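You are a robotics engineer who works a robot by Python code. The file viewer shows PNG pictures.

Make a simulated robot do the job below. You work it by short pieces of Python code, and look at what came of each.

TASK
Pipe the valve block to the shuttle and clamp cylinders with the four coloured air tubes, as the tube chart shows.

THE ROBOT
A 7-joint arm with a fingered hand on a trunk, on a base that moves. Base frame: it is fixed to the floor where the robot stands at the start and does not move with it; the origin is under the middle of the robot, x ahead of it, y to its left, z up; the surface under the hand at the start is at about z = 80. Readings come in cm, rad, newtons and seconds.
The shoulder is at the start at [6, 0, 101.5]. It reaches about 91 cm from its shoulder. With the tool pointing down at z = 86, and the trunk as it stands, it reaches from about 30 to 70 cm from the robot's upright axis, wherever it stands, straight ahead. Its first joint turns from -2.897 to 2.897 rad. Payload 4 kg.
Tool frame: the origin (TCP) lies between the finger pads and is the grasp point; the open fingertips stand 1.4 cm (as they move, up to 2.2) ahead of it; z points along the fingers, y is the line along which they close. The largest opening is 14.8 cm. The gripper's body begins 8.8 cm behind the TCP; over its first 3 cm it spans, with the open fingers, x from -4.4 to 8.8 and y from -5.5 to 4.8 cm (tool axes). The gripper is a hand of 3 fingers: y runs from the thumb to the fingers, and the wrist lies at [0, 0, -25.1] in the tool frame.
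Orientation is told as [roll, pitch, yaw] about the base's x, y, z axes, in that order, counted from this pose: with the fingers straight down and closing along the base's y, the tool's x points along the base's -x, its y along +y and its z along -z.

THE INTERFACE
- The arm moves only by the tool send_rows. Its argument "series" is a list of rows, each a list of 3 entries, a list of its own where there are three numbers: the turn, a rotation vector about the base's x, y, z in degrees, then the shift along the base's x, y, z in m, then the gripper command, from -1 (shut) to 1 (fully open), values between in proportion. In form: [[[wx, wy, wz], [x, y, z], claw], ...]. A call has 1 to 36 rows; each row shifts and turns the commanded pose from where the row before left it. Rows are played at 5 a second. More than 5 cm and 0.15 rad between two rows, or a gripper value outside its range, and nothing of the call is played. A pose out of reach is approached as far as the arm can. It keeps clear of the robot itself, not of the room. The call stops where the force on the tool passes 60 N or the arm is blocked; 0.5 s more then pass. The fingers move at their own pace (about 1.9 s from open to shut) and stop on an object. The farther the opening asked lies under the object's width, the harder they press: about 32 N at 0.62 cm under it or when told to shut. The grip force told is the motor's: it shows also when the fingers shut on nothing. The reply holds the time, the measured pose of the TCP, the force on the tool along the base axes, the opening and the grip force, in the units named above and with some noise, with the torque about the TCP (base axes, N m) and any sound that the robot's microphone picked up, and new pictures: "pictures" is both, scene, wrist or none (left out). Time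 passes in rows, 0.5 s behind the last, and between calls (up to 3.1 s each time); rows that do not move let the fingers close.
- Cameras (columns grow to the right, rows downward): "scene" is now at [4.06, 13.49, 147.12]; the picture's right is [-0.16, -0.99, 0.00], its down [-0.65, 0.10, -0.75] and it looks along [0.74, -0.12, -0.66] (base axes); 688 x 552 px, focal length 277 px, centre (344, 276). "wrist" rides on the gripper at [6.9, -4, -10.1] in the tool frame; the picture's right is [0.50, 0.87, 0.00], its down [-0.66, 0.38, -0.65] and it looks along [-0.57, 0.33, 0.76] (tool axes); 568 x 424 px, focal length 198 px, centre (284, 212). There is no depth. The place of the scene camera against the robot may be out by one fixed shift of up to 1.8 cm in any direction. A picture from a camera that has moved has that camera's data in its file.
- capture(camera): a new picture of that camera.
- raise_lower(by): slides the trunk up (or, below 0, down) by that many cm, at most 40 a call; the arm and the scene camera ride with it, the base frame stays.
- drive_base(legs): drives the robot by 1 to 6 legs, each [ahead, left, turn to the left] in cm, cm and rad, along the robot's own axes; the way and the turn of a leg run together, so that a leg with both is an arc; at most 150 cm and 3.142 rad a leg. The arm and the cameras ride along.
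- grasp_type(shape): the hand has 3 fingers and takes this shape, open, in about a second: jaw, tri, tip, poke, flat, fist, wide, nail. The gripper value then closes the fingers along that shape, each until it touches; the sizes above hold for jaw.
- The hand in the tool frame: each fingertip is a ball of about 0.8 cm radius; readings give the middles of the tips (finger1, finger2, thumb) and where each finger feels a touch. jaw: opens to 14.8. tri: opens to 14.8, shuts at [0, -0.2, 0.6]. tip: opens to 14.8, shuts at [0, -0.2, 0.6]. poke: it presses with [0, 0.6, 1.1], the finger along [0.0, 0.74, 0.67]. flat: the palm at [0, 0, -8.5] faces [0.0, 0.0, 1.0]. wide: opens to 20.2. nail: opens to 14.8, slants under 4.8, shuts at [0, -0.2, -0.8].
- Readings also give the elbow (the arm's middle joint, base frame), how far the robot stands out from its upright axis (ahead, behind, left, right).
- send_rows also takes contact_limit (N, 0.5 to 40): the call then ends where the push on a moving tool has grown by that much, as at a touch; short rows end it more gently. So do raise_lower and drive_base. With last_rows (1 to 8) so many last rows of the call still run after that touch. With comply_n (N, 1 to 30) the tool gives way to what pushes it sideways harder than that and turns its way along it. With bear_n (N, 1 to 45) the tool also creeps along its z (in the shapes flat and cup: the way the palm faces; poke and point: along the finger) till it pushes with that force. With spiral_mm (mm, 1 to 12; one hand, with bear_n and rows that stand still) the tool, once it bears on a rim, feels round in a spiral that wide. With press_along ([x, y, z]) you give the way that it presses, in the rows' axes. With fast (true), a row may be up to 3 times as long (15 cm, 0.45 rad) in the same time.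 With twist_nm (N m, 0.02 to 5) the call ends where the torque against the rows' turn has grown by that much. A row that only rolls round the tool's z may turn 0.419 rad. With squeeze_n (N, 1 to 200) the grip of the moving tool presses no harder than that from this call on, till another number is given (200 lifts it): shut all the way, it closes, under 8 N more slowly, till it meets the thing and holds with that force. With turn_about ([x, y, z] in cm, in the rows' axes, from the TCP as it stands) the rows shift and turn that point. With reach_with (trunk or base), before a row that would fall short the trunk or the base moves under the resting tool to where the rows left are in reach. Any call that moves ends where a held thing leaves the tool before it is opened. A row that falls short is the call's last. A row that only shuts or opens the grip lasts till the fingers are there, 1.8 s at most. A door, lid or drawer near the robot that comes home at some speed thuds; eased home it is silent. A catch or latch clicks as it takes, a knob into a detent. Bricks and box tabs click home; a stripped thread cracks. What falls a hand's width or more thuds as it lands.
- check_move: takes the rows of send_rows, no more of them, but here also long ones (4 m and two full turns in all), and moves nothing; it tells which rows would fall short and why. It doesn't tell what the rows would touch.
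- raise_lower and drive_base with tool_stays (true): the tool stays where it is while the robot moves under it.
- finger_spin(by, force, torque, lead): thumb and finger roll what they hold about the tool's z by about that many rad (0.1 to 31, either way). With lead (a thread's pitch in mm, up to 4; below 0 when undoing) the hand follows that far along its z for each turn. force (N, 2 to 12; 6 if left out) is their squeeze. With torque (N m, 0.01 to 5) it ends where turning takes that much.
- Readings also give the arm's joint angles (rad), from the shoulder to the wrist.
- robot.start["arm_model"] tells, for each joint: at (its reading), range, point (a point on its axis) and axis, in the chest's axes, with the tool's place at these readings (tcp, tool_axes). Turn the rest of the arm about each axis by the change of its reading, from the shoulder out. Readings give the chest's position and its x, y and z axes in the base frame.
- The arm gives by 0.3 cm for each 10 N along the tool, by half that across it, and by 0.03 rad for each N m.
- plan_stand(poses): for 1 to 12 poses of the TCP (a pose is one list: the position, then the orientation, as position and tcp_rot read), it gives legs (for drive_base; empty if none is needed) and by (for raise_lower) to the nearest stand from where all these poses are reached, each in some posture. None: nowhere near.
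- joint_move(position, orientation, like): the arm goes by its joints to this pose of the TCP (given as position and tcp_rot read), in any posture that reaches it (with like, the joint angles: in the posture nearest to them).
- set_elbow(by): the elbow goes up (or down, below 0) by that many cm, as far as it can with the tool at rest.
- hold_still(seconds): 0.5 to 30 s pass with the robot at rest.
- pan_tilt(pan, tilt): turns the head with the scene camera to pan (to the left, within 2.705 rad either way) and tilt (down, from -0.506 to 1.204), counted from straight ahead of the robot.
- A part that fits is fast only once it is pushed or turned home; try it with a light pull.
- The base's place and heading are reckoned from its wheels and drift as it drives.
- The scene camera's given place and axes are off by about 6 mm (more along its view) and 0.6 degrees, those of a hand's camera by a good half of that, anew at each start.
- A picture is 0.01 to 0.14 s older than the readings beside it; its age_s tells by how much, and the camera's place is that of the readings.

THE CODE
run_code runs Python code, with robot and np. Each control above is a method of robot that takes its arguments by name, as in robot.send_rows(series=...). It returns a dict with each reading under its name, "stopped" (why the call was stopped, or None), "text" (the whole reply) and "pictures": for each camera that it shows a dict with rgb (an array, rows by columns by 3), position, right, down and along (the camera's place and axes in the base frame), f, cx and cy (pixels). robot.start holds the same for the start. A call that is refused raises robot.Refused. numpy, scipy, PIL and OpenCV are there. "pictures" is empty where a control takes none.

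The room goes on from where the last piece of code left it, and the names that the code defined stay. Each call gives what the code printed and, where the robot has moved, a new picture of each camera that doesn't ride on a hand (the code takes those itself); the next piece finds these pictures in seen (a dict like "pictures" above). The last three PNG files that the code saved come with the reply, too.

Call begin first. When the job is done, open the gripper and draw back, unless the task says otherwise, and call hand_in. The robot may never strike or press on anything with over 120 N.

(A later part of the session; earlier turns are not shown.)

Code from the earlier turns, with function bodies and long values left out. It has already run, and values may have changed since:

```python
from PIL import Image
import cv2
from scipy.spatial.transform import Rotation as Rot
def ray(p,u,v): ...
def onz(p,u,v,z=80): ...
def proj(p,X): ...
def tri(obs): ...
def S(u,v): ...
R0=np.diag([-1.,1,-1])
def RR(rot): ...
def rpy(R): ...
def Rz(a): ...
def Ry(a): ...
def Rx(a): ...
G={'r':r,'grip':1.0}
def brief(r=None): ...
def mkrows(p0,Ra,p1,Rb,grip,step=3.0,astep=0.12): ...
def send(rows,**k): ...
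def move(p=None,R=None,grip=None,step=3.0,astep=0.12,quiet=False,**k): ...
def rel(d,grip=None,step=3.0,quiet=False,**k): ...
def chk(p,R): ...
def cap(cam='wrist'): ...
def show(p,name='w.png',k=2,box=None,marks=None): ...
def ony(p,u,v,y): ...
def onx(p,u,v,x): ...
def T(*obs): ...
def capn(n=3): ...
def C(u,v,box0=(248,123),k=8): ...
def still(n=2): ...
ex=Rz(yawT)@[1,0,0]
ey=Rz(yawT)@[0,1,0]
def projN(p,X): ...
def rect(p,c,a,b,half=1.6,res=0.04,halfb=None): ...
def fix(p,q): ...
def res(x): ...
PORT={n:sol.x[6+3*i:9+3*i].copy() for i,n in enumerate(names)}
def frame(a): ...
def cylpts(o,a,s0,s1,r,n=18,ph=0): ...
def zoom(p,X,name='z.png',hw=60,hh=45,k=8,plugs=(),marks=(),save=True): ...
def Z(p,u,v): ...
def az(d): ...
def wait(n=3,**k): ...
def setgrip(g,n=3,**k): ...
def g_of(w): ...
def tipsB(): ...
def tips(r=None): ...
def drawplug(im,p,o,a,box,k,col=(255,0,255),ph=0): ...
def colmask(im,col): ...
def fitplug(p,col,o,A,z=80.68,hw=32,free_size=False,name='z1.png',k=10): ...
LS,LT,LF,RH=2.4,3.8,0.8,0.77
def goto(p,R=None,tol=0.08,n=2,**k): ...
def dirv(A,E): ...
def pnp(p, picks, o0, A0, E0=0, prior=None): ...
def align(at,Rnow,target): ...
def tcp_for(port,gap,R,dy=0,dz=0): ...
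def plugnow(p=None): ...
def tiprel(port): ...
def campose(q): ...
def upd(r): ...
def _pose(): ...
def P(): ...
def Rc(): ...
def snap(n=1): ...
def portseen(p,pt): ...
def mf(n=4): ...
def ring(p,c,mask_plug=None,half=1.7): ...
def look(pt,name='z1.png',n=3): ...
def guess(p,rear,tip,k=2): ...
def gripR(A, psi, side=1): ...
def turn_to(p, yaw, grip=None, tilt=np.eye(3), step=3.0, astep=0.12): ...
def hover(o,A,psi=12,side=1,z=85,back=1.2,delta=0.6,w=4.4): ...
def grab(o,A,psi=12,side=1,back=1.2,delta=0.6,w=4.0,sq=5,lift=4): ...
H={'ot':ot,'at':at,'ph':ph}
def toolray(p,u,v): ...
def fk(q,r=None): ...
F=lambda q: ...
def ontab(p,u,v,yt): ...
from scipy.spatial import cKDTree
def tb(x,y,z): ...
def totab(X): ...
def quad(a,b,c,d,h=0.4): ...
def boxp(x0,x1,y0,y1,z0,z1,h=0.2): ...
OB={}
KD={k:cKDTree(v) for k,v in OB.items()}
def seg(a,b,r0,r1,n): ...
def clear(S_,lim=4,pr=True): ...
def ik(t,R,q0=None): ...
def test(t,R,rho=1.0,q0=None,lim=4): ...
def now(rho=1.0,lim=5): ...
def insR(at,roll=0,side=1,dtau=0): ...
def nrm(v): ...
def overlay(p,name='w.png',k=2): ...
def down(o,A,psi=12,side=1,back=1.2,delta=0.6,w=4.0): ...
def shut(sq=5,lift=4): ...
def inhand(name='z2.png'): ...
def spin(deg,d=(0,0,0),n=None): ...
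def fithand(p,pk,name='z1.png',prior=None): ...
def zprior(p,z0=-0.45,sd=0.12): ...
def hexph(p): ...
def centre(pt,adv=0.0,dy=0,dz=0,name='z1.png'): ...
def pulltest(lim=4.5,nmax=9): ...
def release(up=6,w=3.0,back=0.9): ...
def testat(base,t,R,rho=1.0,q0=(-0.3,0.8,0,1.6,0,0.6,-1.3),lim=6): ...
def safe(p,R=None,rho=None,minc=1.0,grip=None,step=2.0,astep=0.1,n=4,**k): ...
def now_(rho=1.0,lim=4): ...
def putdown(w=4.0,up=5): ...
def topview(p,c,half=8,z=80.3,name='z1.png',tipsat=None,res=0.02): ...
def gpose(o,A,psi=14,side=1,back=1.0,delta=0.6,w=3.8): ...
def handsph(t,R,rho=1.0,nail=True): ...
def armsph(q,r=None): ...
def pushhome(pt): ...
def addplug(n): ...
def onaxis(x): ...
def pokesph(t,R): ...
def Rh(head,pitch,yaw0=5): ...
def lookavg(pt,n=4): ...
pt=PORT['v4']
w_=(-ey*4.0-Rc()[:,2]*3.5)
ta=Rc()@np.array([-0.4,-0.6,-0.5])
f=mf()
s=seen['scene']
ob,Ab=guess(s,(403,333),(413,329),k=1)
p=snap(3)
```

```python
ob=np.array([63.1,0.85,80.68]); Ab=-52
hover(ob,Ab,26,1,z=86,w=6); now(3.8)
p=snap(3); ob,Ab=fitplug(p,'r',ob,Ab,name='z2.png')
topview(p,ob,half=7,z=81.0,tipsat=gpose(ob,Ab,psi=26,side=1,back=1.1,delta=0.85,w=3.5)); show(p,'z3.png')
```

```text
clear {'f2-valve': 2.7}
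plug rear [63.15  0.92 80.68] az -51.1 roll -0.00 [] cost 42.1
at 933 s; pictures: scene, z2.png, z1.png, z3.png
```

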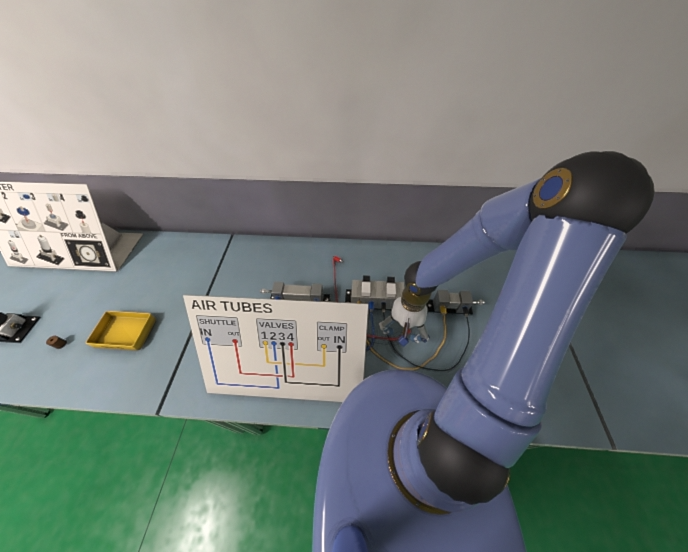

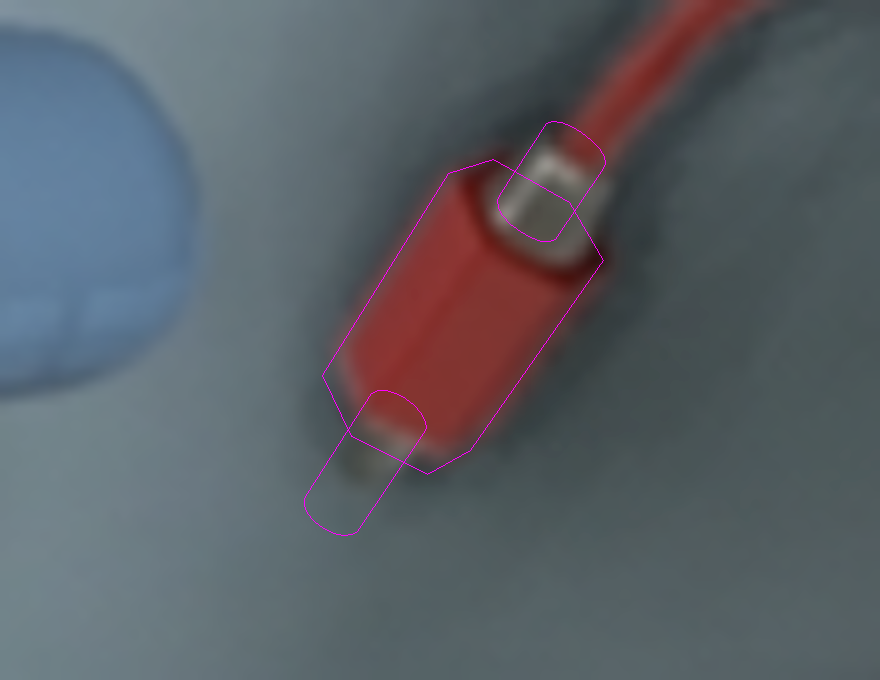

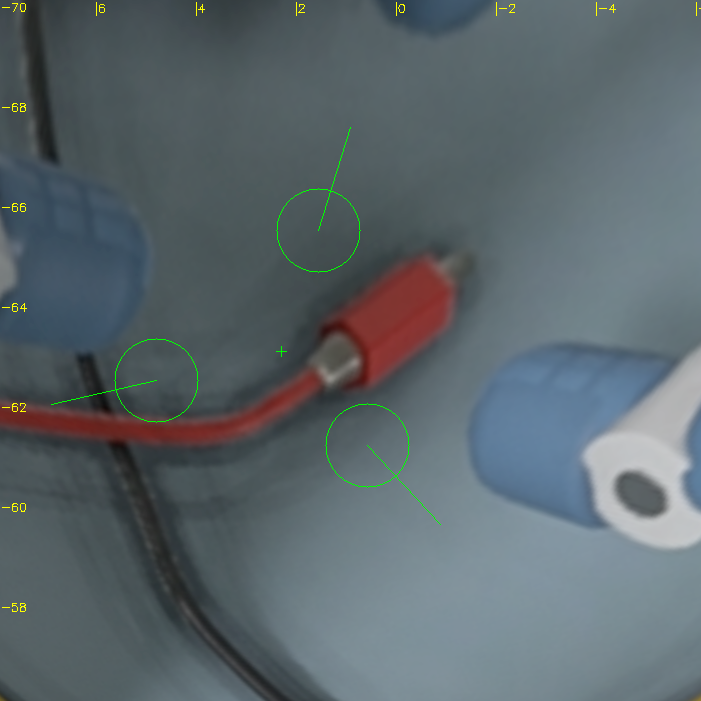

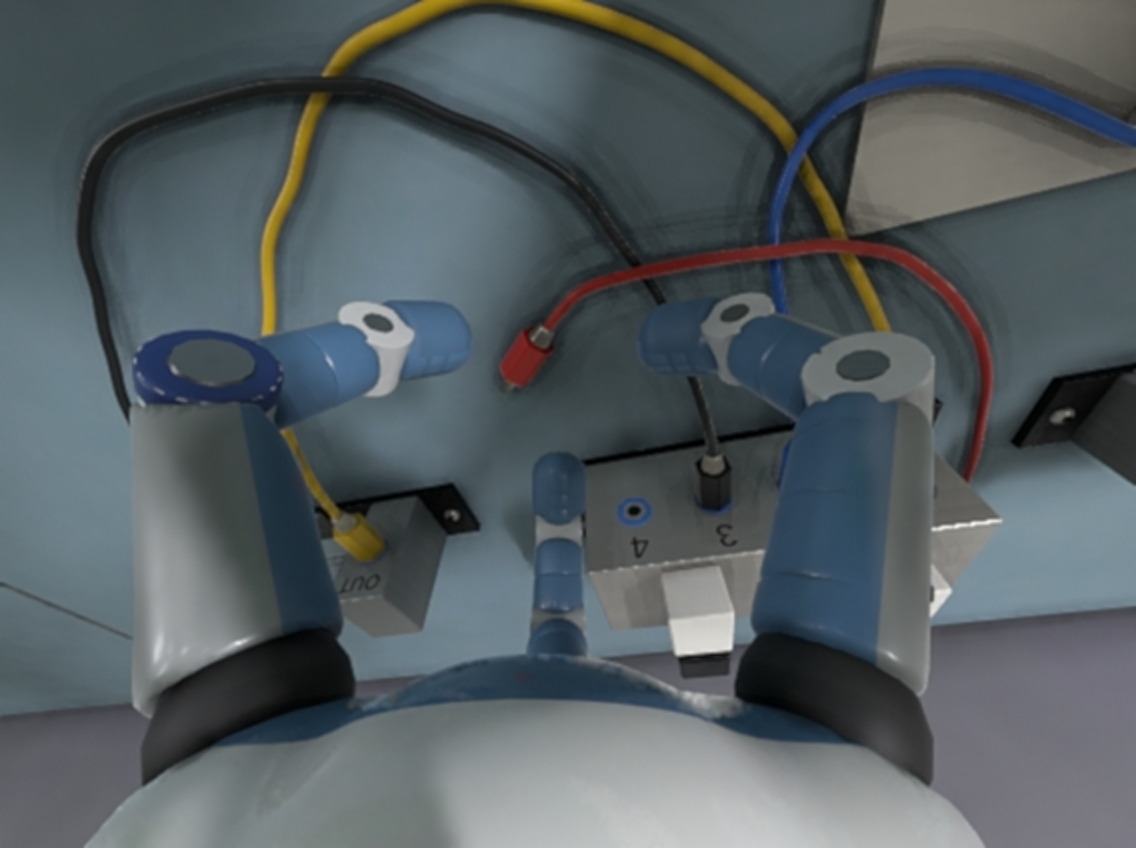

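```python
p=down(ob,Ab,psi=30,side=1,back=-1.05,delta=0.45,w=4.6); Image.fromarray(G['i1']).save('z3.png')
r=setgrip(-1,8,squeeze_n=4); wait(4); brief(); tips()
p=snap(2); _=zoom(p,P(),'z1.png',hw=80,hh=60,k=6)
```

```text
t 939.0 pos [64.29, 0.4, 80.01] rot [0.003, 0.003, -0.893] F [0.3, -0.4, 1.5] T [0.02, 0.01, 0.0] w 4.77 ff 0.0 stop stopped in row 16: the force on the tool changed by as much as was asked; the commanded pose now lies on the row's line, as far along as the tool got
    touch [None, [-2.34, 1.15, -0.04], None]
    joints allow a turn about the tool's z of [4.887, -3.491]
    stopped in row 16 the force on the tool changed by as much as was asked; the commanded pose now lies on the row's line, as far along as the tool got
down at [64.3   0.19 79.98]
t 942.3 pos [64.3, 0.41, 79.98] rot [0.002, 0.003, -0.893] F [1.0, -0.2, -0.5] T [0.01, -0.01, 0.02] w 1.66 ff 3.7 stop None
    mean force [0.14, 0.01, 0.08]
    touch [[0.92, 0.05, -1.35], [-0.78, 0.33, -0.92], [-0.13, -1.2, -1.15]]
    joints allow a turn about the tool's z of [4.887, -3.491]
   tips [[1.06, 0.72, -0.89], [-1.19, 0.8, -0.92], [-0.02, -1.87, -0.92]] touch [[0.92, 0.05, -1.35], [-0.78, 0.33, -0.92], [-0.13, -1.2, -1.15]]
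at 942 s; pictures: scene, z3.png, z1.png
```

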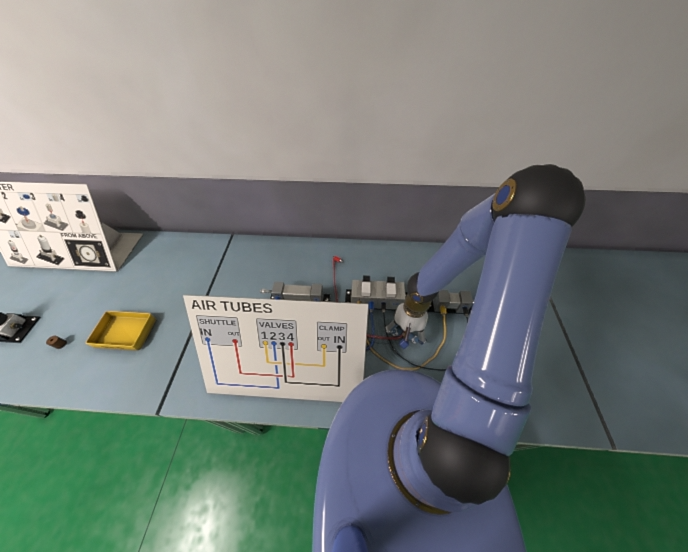

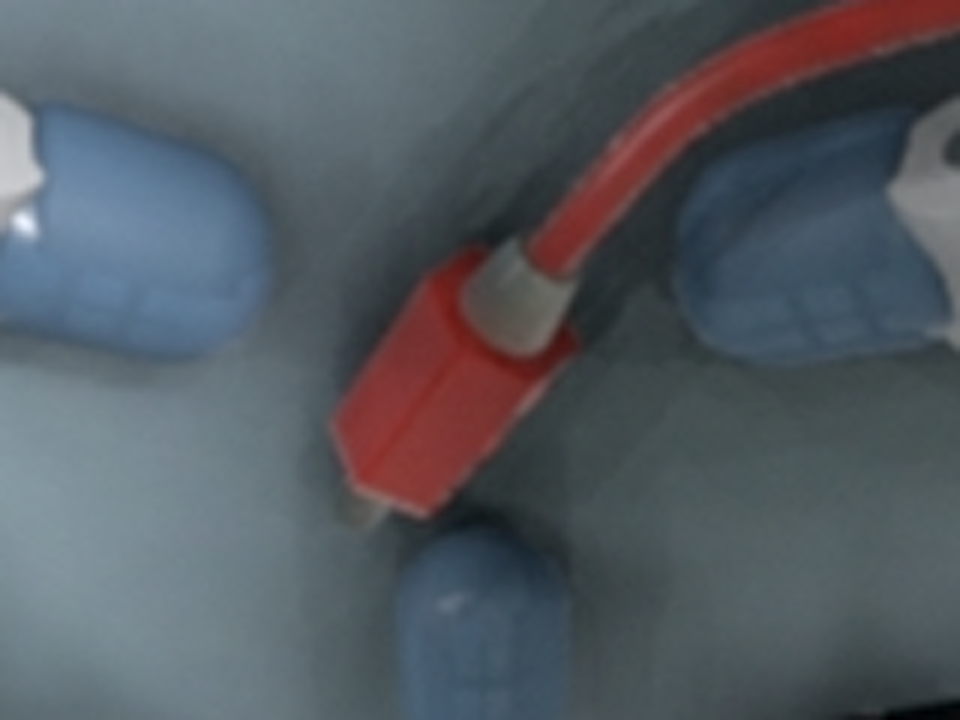

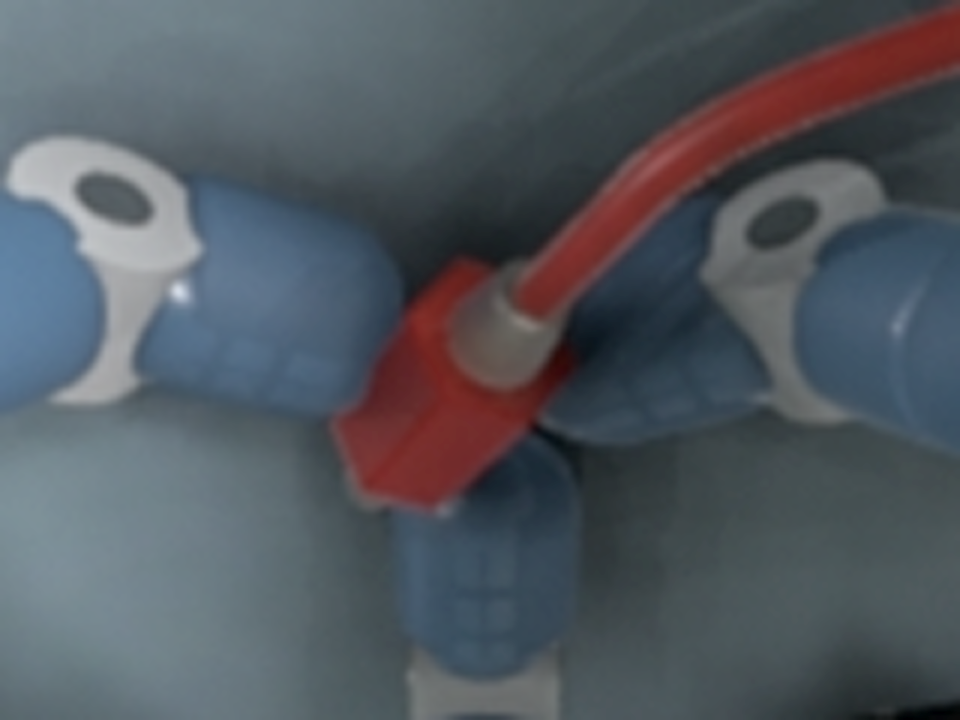

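```python
rel([0,0,0.5],step=0.25,quiet=True)
r=spin(-14,(-0.8,-3.0,0),n=8); brief(); p=snap(2); i1=zoom(p,P(),hw=100,hh=75,k=3,save=False)
r=spin(-14,(-0.6,-3.0,0),n=8); wait(2); brief(); tips(); p=snap(2); i2=zoom(p,P(),hw=100,hh=75,k=3,save=False)
Image.fromarray(np.hstack([i1,i2])).save('z1.png'); show(p,'z2.png')
```

```text
t 945.2 pos [63.41, -2.63, 80.42] rot [0.003, 0.003, -1.132] F [0.6, 0.1, -0.3] T [0.0, -0.01, 0.02] w 1.66 ff 4.0 stop None
    touch [[0.92, 0.13, -1.32], [-0.86, 0.29, -0.92], [-0.12, -1.17, -1.02]]
    joints allow a turn about the tool's z of [4.887, -3.665]
t 947.7 pos [62.8, -5.68, 80.53] rot [0.0, 0.005, -1.377] F [-0.5, 0.4, 0.0] T [-0.05, 0.0, 0.0] w 1.51 ff 3.1 stop None
    mean force [0.3, -0.12, 0.22]
    touch [[0.9, 0.15, -1.25], [-0.88, 0.2, -0.88], [-0.08, -1.18, -1.02]]
    joints allow a turn about the tool's z of [4.712, -3.84]
   tips [[1.18, 0.58, -0.86], [-1.22, 0.67, -0.84], [0.03, -1.57, -0.87]] touch [[0.9, 0.15, -1.25], [-0.88, 0.2, -0.88], [-0.08, -1.18, -1.02]]
at 948 s; pictures: scene, z1.png, z2.png
```

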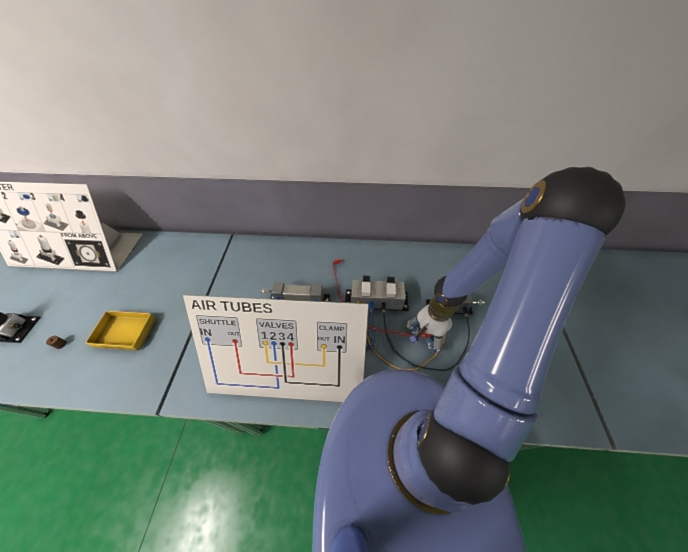

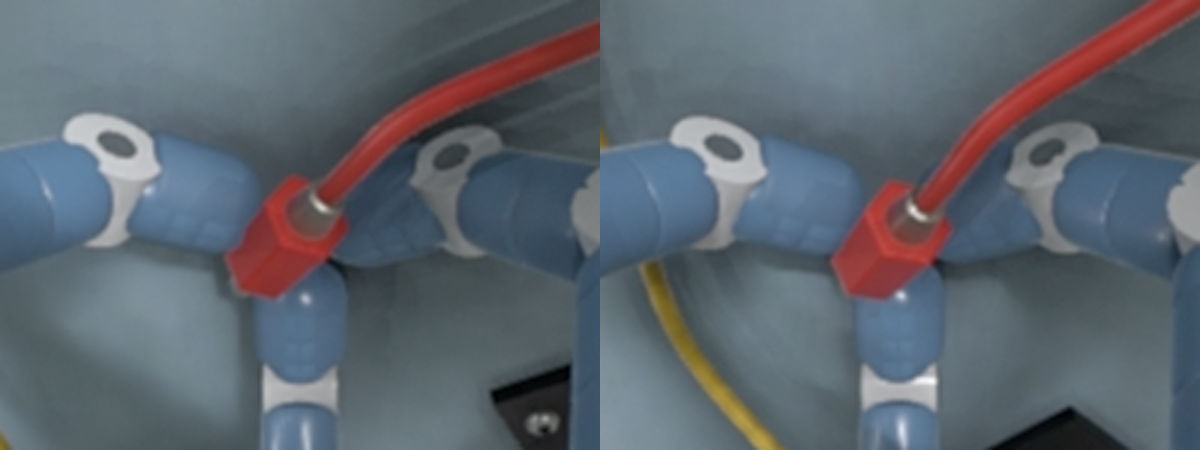

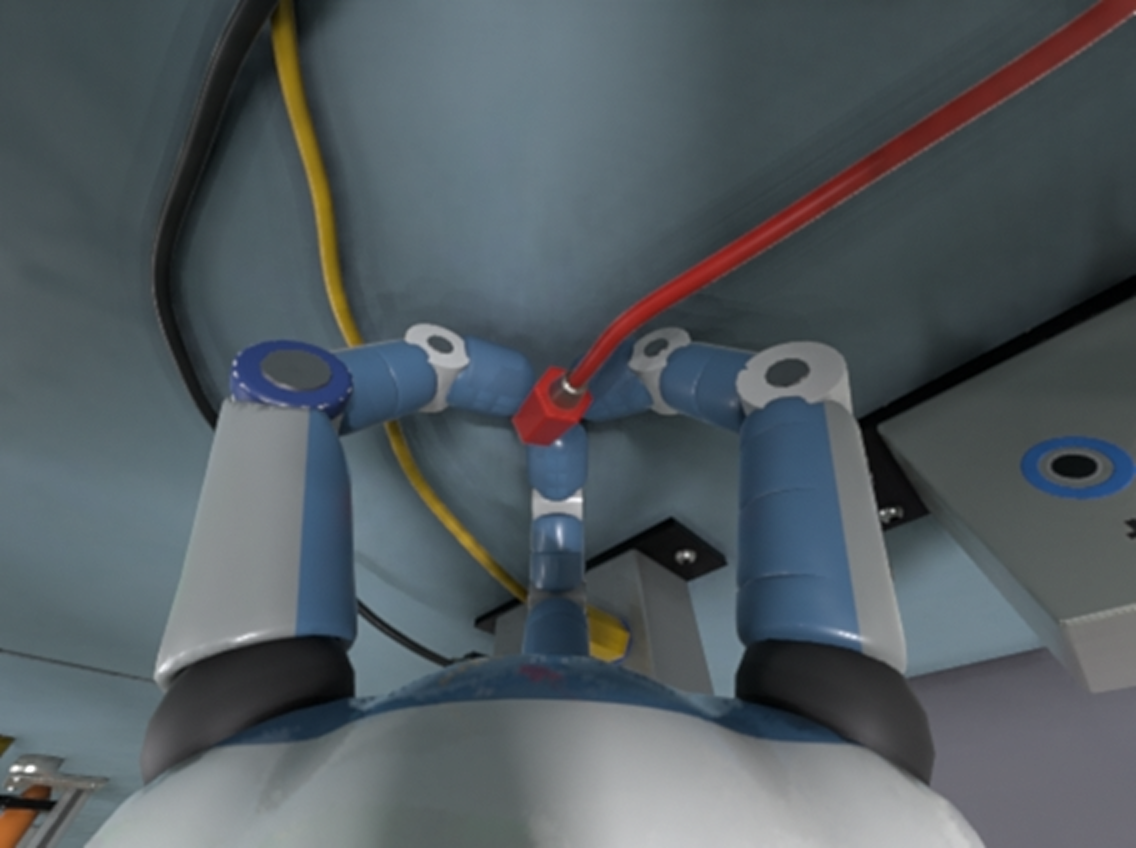

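```python
rel([0,0,-0.7],step=0.15,contact_limit=2,quiet=True)
setgrip(g_of(2.6),3); setgrip(g_of(3.6),3); setgrip(g_of(4.6),3); p=snap(2); _=zoom(p,P(),'z3.png',hw=100,hh=75,k=4)
rel([0,0,5.5],step=0.8,quiet=True); setgrip(g_of(6.5),3)
p=snap(3); show(p,'z2.png'); topview(p,[63,-3],half=8,z=80.6)
```

```text
t 949.6 pos [62.66, -5.67, 79.93] rot [0.0, 0.005, -1.377] F [-1.0, -0.5, 0.6] T [0.0, -0.01, 0.04] w 1.51 ff 3.3 stop stopped in row 5: the force on the tool changed by as much as was asked; the commanded pose now lies on the row's line, as far along as the tool got
    touch [[0.73, 0.08, -1.21], [-0.89, 0.36, -0.89], [-0.01, -1.26, -0.83]]
    joints allow a turn about the tool's z of [4.712, -3.84]
    stopped in row 5 the force on the tool changed by as much as was asked; the commanded pose now lies on the row's line, as far along as the tool got
at 959 s; pictures: scene, z3.png, z2.png, z1.png
```

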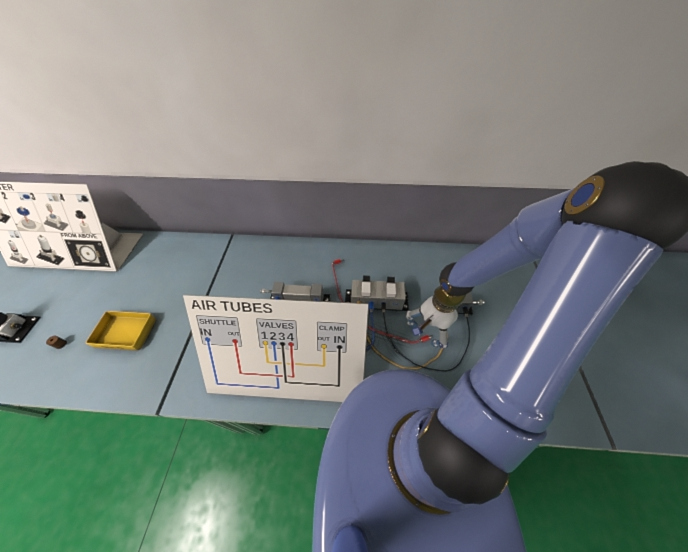

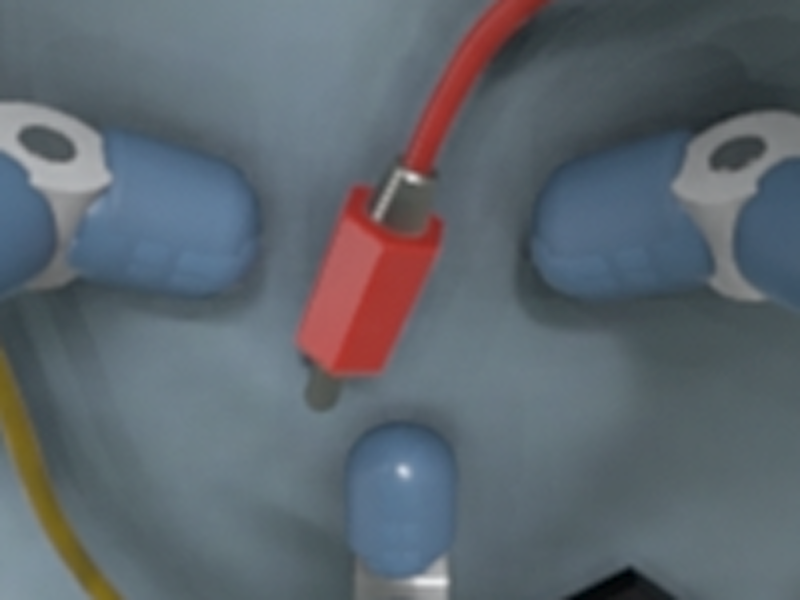

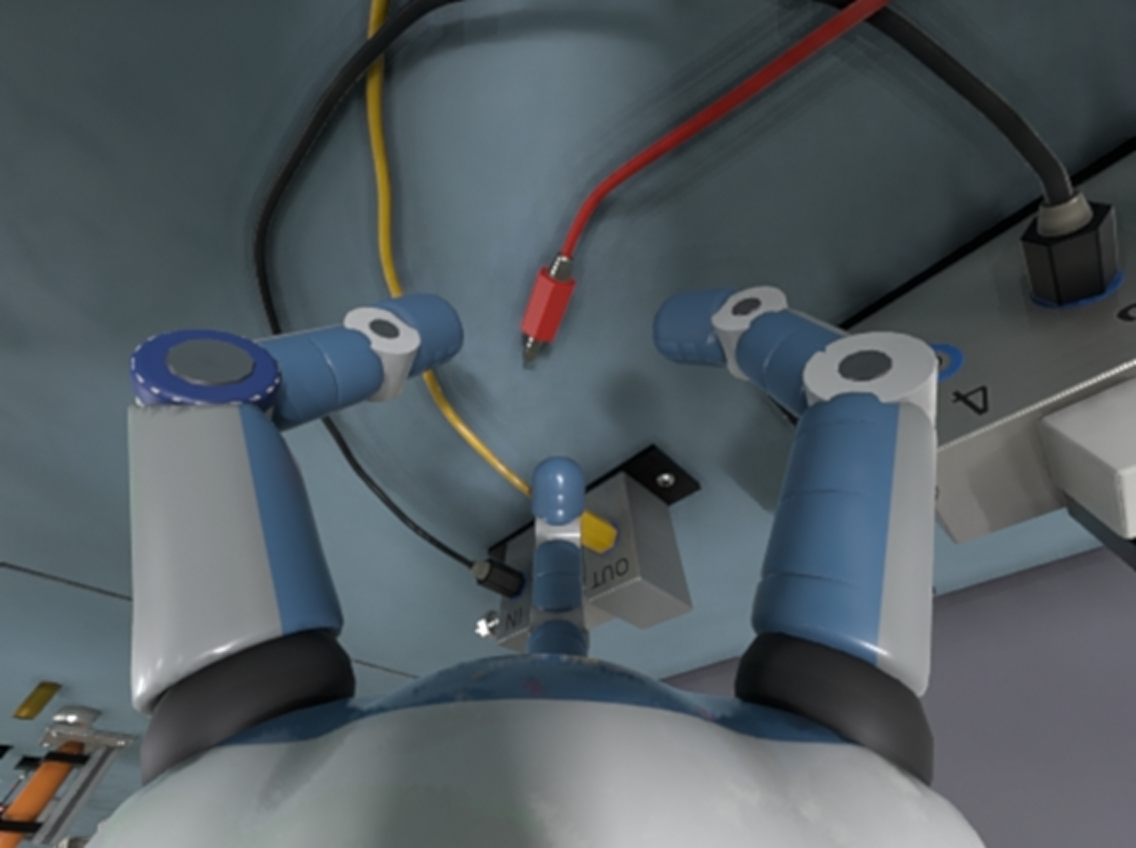

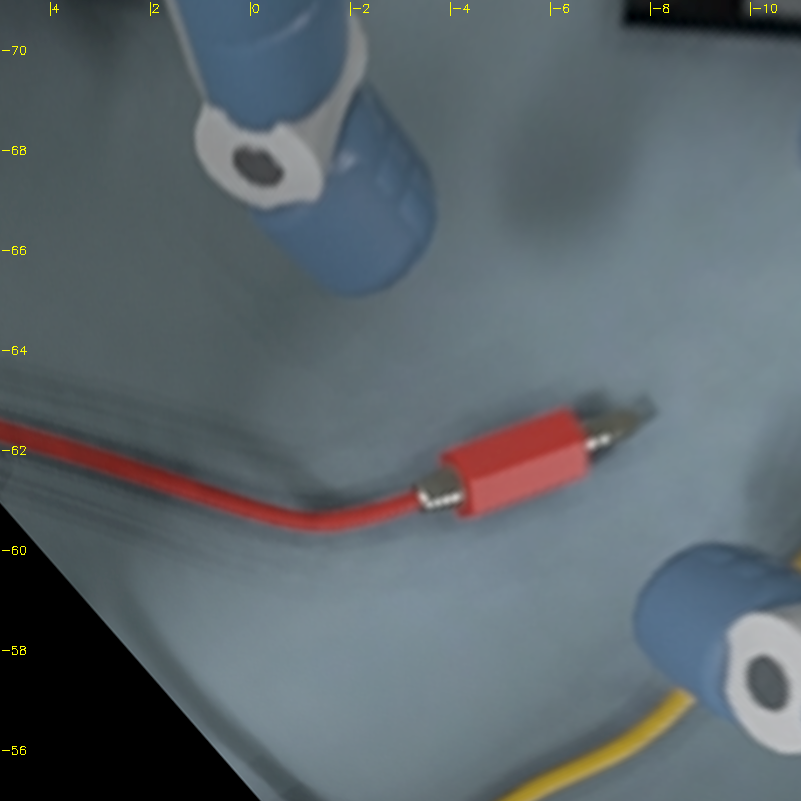

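```python
ob=np.array([61.3,-4.05,80.68]); Ab=-70
hover(ob,Ab,27,1,z=85,w=6.5); now(4)
p=snap(3); ob,Ab=fitplug(p,'r',ob,Ab,name='z2.png')
topview(p,ob,half=7,z=80.6,tipsat=gpose(ob,Ab,psi=28,side=1,back=1.2,delta=0.95,w=3.6))
V=OB['valve']; m=V[:,2]>87; print(V[m].min(0),V[m].max(0)); print(np.unique(np.round(V[m][:,1],1)))
```

```text
clear {'f2-clamp': 5.0, 'f2-pcOUT': 4.5}
plug rear [61.32 -4.1  80.68] az -69.5 roll -0.13 [] cost 27.5
[72.4   8.5  87.18] [79.5 18.7 88.9]
[ 8.5  8.7  8.9  9.1  9.3  9.5  9.7  9.9 10.1 10.3 10.5 10.7 10.9 11.1
 16.1 16.3 16.5 16.7 16.9 17.1 17.3 17.5 17.7 17.9 18.1 18.3 18.5 18.7]
at 961 s; pictures: scene, z2.png, z1.png
```

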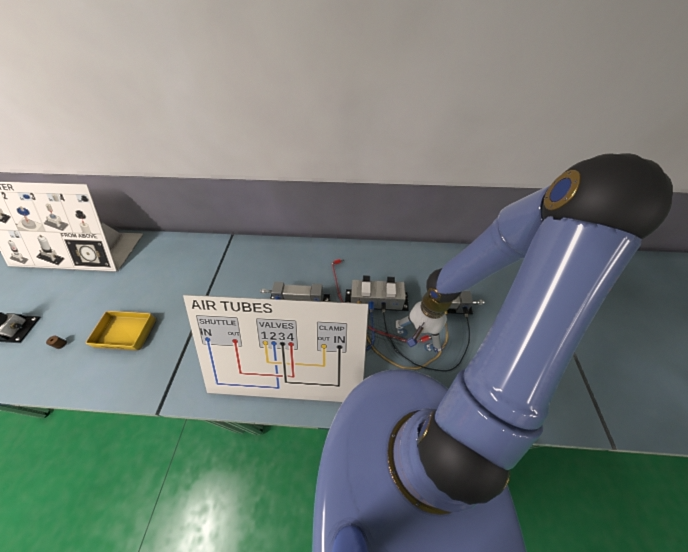

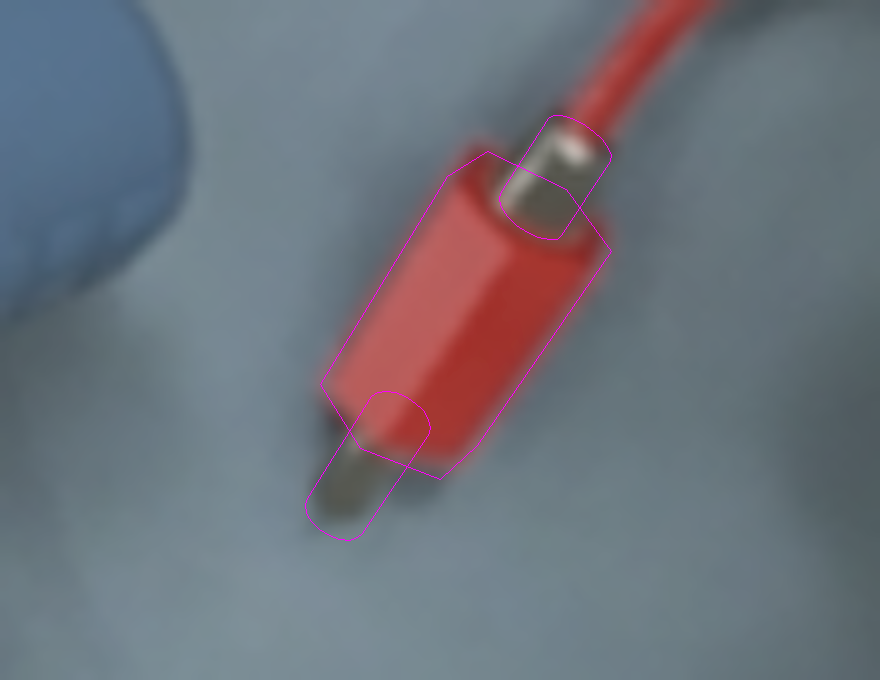

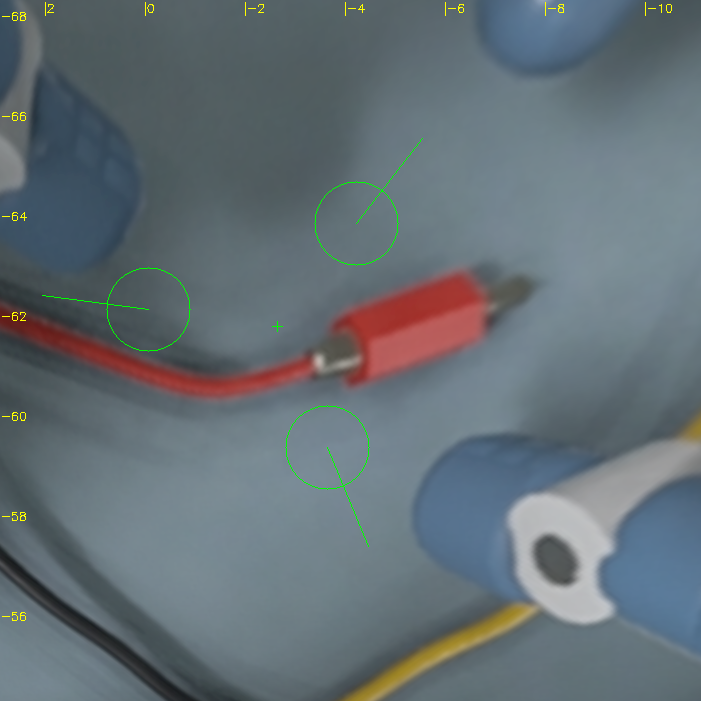

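```python
p=down(ob,Ab,psi=28,side=1,back=1.2,delta=0.95,w=3.6); Image.fromarray(G['i1']).save('z3.png')
rel([0,0,0.15],quiet=True)
l=frame(az(Ab))[1]
spin(15,-l*0.25,n=5); wait(2)
p=snap(2); _=zoom(p,P(),'z1.png',hw=80,hh=60,k=6); brief(); tips()
```

```text
t 965.8 pos [61.9, -2.58, 80.05] rot [0.004, 0.003, -1.184] F [0.1, -1.2, 1.7] T [-0.01, -0.01, -0.01] w 3.62 ff 0.1 stop stopped in row 15: the force on the tool changed by as much as was asked; the commanded pose now lies on the row's line, as far along as the tool got
    touch [[1.91, 0.87, -0.04], None, [-0.02, -2.58, -0.05]]
    joints allow a turn about the tool's z of [4.887, -3.665]
    stopped in row 15 the force on the tool changed by as much as was asked; the commanded pose now lies on the row's line, as far along as the tool got
down at [61.84 -2.6  79.96]
t 968.0 pos [61.58, -2.62, 80.2] rot [0.002, 0.003, -0.922] F [-0.1, 0.2, 0.2] T [0.02, -0.01, 0.0] w 3.6 ff 0.2 stop None
    mean force [-0.17, -0.24, 0.34]
    joints allow a turn about the tool's z of [5.061, -3.491]
   tips [[2.24, 1.32, -0.8], [-2.19, 1.36, -0.86], [-0.05, -2.69, -0.72]] touch None
at 968 s; pictures: scene, z3.png, z1.png
```

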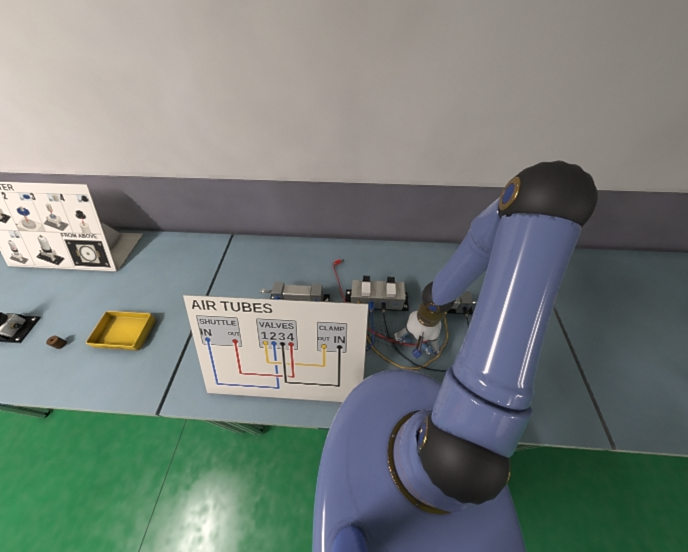

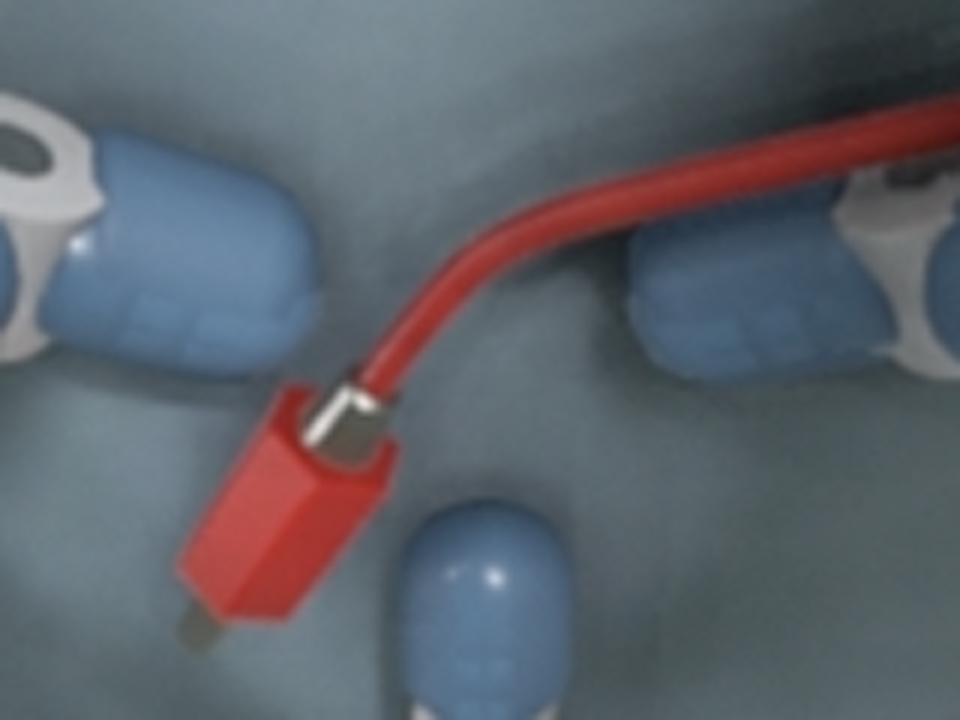

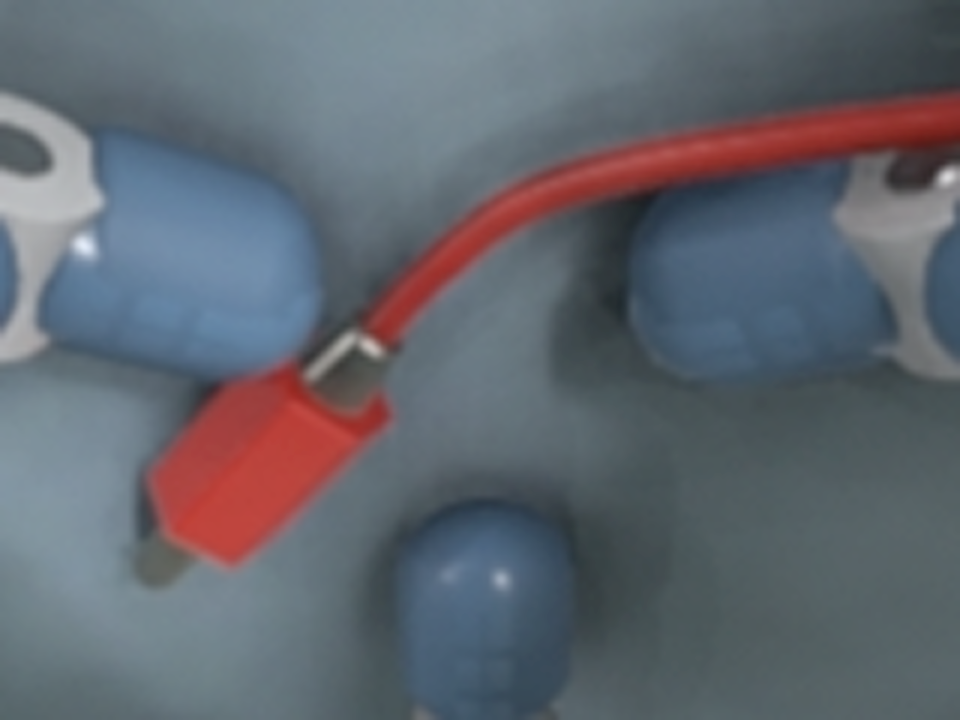

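```python
rel([0,0,-0.5],step=0.15,contact_limit=2,quiet=True)
p=shut(lift=4)
setgrip(-1,4,squeeze_n=9); wait(3); brief(); tips(); p=inhand()
```

```text
t 969.2 pos [61.6, -2.78, 80.03] rot [0.003, 0.002, -0.923] F [-0.6, 0.2, 1.5] T [-0.02, -0.02, -0.01] w 3.68 ff 0.1 stop stopped in row 4: the force on the tool changed by as much as was asked; the commanded pose now lies on the row's line, as far along as the tool got
    touch [None, None, [0.03, -2.64, -0.03]]
    joints allow a turn about the tool's z of [5.061, -3.491]
    stopped in row 4 the force on the tool changed by as much as was asked; the commanded pose now lies on the row's line, as far along as the tool got
t 972.7 pos [61.65, -2.66, 79.92] rot [0.004, 0.002, -0.921] F [-0.2, 0.3, 1.1] T [0.01, 0.02, 0.03] w 0.81 ff 2.5 stop None
    mean force [-0.21, -0.07, 0.96]
    touch [None, None, [-0.25, -1.27, -0.49]]
    joints allow a turn about the tool's z of [5.236, -3.491]
   tips [[0.18, 0.25, -0.93], [-1.06, 0.71, -0.95], [0.03, -1.43, -0.93]] touch [None, None, [-0.25, -1.27, -0.49]]
t 974.7 pos [61.54, -2.67, 83.95] rot [0.002, 0.002, -0.923] F [-0.4, 0.7, 0.0] T [0.03, 0.01, 0.0] w 0.76 ff 3.1 stop None
    mean force [-0.07, 0.17, -0.09]
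    touch [None, None, [-0.32, -1.04, -0.9]]
    joints allow a turn about the tool's z of [5.061, -3.316]
   tips [[0.18, 0.25, -0.93], [-1.06, 0.71, -0.95], [0.03, -1.43, -0.93]] touch [None, None, [-0.32, -1.04, -0.9]]
t 976.4 pos [61.54, -2.67, 83.95] rot [0.002, 0.002, -0.923] F [-0.2, 0.0, 0.0] T [0.01, 0.0, 0.01] w 0.56 ff 3.7 stop None
    mean force [-0.1, -0.01, -0.29]
    touch [None, None, [-0.48, -0.88, -0.91]]
    joints allow a turn about the tool's z of [5.061, -3.316]
   tips [[0.17, 0.22, -0.79], [-1.08, 0.58, -0.89], [-0.03, -1.46, -0.87]] touch [None, None, [-0.48, -0.88, -0.91]]
at 976 s; pictures: scene, z1.png, z2.png
```

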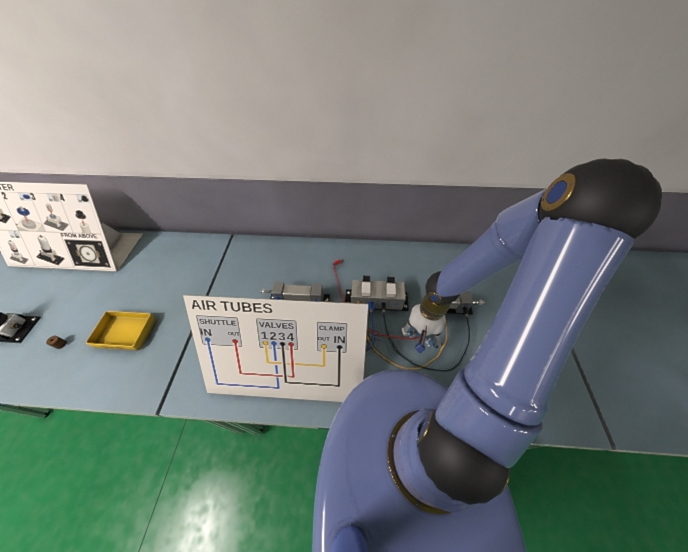

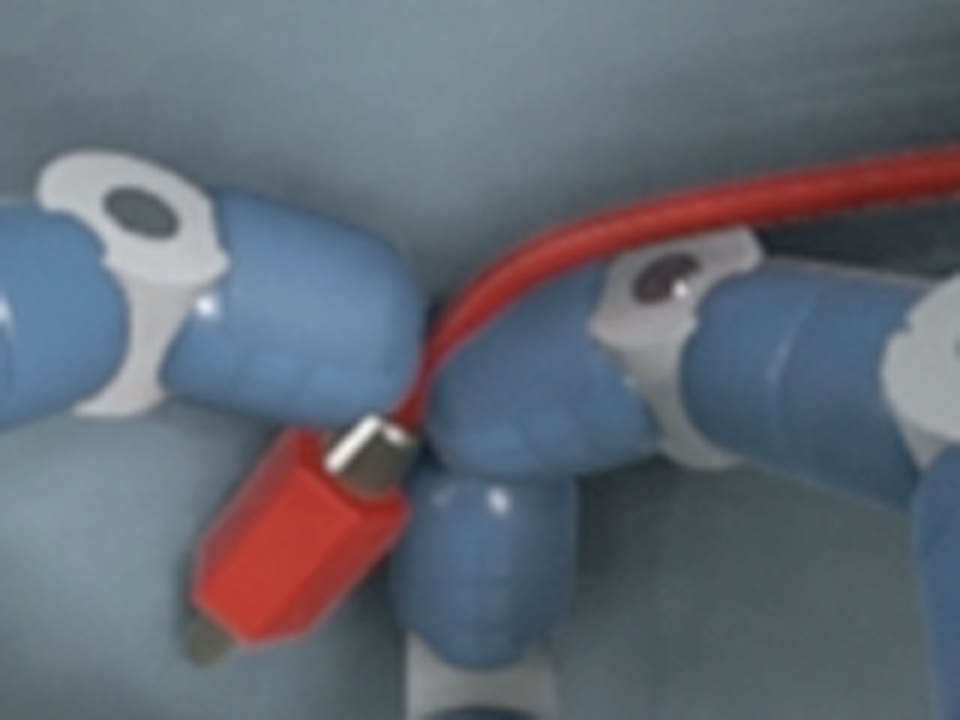

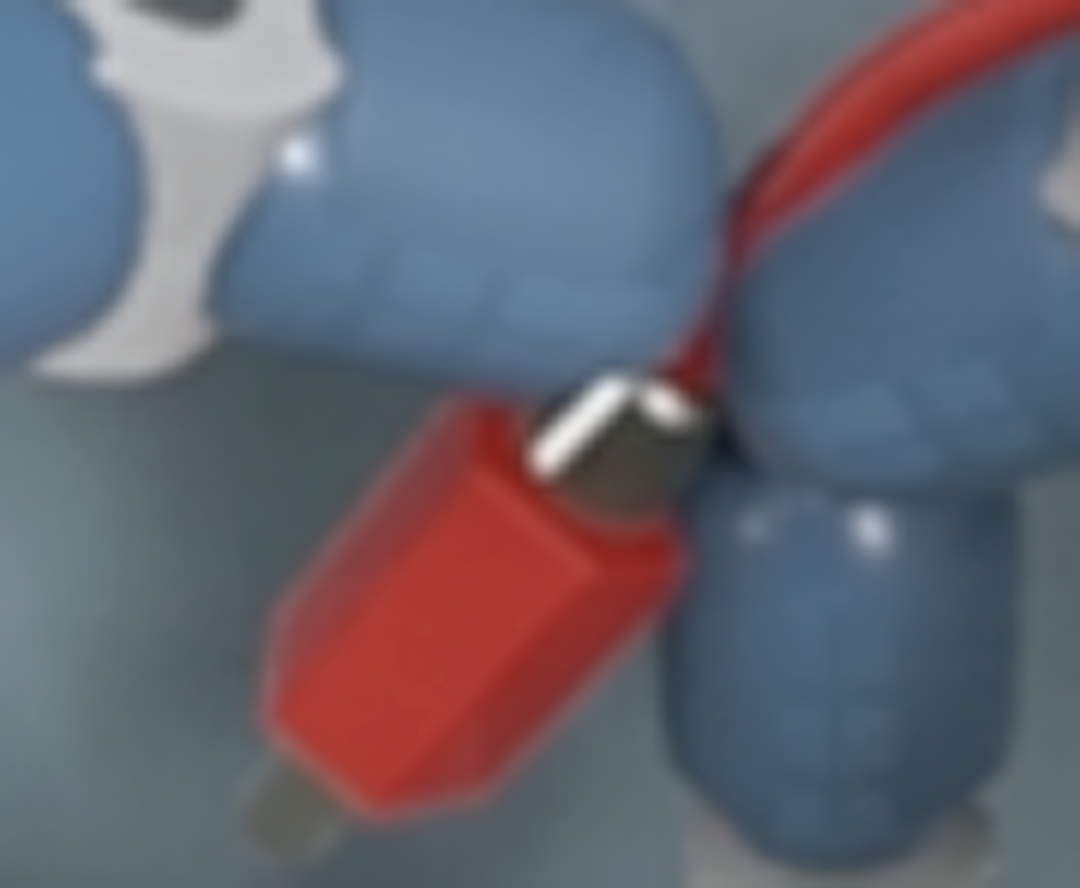

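```python
fithand(p,[(LS,0,275,615),(LS,1,262,718),(LS,2,372,822),(LS,3,490,803),(0,0,455,395),(0,1,480,472),(0,2,597,572),(0,3,690,570)],name='z1.png',prior=zprior(p,-0.55))
ad=np.array([[71.9,y,z] for y0,y1 in ((8.4,11.2),(16,18.8)) for y in np.arange(y0,y1+.01,0.2) for z in np.arange(86.8,89.21,0.2)])
OB['valve']=np.vstack([OB['valve'],ad]); KD['valve']=cKDTree(OB['valve'])
pt=PORT['v4']
for roll in (22,30,38,45,52):
    Ri=insR(H['at'],roll,1,0); print(roll,Rot.from_matrix(Ri@R0.T).as_euler('xyz',degrees=True)); test(tcp_for(pt,-1.55,Ri),Ri,0.9,q0=[1.08,1.22,1.02,2.21,-1.3,0.46,-0.76])
```

```text
rear [61.88 -4.4  84.29] az -58.3 el -1.9 rms 0.84 sd [0.07 0.05 0.09 0.48 0.68]
 in tool: rear [-1.52 -0.69 -0.49] axis [-0.99 -0.1   0.03] tip [-5.25 -1.04 -0.37]
 angle from finger2 35.5 tau 1.7 rear ahead 1.56
22 [21.78 -3.65  0.44]
ik err 0.00 [ 1.1   1.2   1.04  2.16 -1.21  0.62 -0.88] elbow [ 48.27 -24.36 125.88] clear {'palm-valve': 3.4, 'f1-valve': 3.9, 'f1-pv3': 2.0, 'f2-valve': -0.9, 'f2-pv3': 1.0, 'th-valve': 2.8, 'th-pv3': 2.9}
30 [29.77 -4.23 -0.11]
ik err 0.01 [ 1.22  1.33  1.1   2.12 -1.13  0.66 -1.06] elbow [ 45.38 -27.15 121.77] clear {'palm-valve': 3.9, 'f1-valve': 3.9, 'f1-pv3': 2.1, 'f2-valve': -0.9, 'f2-pv3': 1.3, 'th-valve': 2.8, 'th-pv3': 2.9}
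38 [37.78 -4.73 -0.74]
ik err 0.01 [ 1.32  1.47  1.15  2.07 -1.05  0.72 -1.23] elbow [ 42.51 -28.93 117.2 ] clear {'palm-valve': 3.8, 'f1-valve': 3.9, 'f1-pv3': 2.3, 'f2-valve': -0.9, 'f2-pv3': 1.6, 'th-valve': 2.8, 'th-pv3': 2.9}
45 [44.8  -5.09 -1.34]
ik err 0.01 [ 1.39  1.6   1.18  2.02 -0.99  0.79 -1.36] elbow [ 40.25 -29.61 113.21] clear {'palm-valve': 3.7, 'palm-clamp': 3.6, 'f1-valve': 3.9, 'f1-pv3': 2.4, 'f2-valve': -0.4, 'f2-pv3': 1.8, 'th-valve': 2.8, 'th-pv3': 2.9}
52 [51.82 -5.38 -1.98]
ik err 0.01 [ 1.45  1.71  1.2   1.96 -0.92  0.86 -1.48] elbow [ 38.36 -29.61 109.43] clear {'palm-valve': 3.7, 'palm-clamp': 2.4, 'palm-pcOUT': 3.9, 'f1-valve': 3.9, 'f1-pv3': 2.5, 'f2-valve': 0.0, 'f2-pv3': 2.0, 'th-valve': 2.8, 'th-pv3': 2.9}
at 976 s; pictures: z1.png
```

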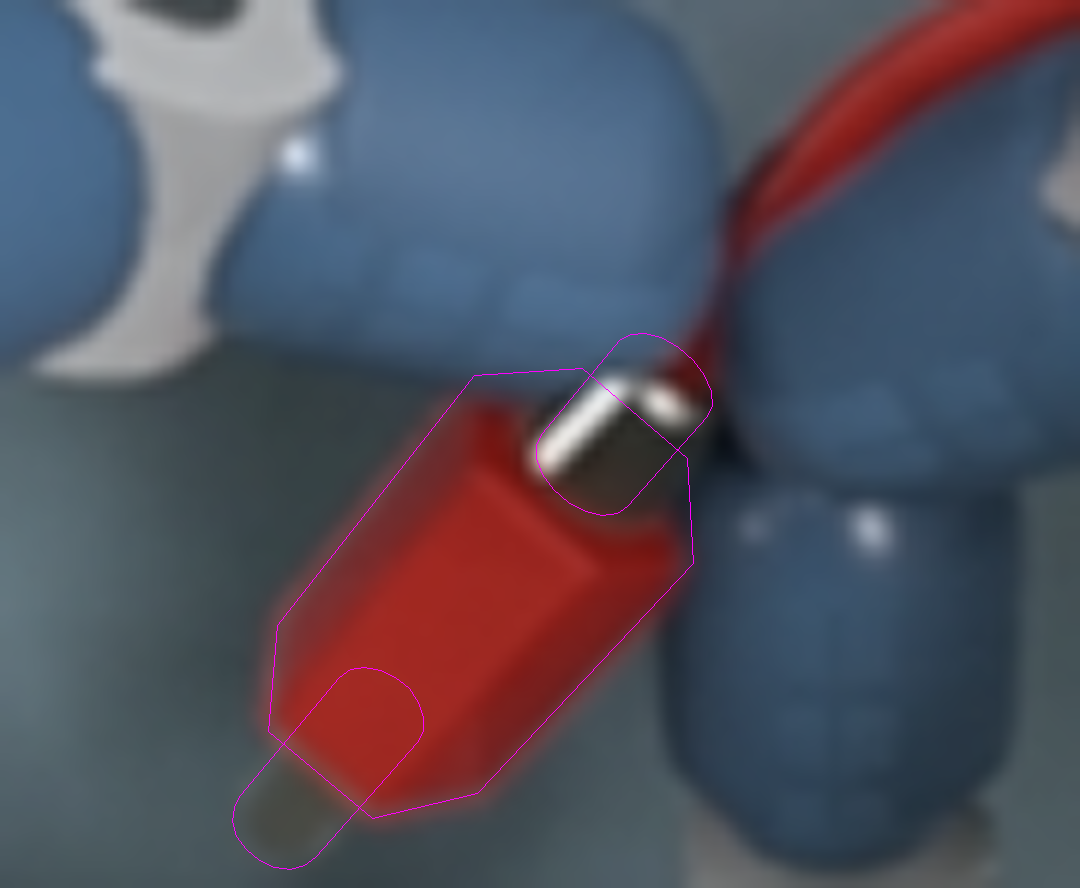

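```python
s0=cap('scene')
rel([-0.5,0,2],step=0.8,quiet=True)
r=rel([-2.5,-4.0,0],step=0.4,contact_limit=2); print(mf())
s=cap('scene'); Image.fromarray(cv2.resize(np.hstack([s0['rgb'][240:370,310:470],s['rgb'][240:370,310:470]]),None,fx=5,fy=5,interpolation=cv2.INTER_CUBIC)).save('z1.png')
p=snap(2); show(p,'z2.png')
```

```text
t 980.3 pos [58.54, -6.59, 85.89] rot [0.005, 0.004, -0.923] F [0.6, -0.3, 0.1] T [-0.02, -0.01, -0.01] w 0.56 ff 4.3 stop None
    touch [None, None, [-0.41, -0.98, -0.83]]
    joints allow a turn about the tool's z of [5.236, -3.316]
[ 0.03  0.13 -0.01]
at 981 s; pictures: scene, z1.png, z2.png
```

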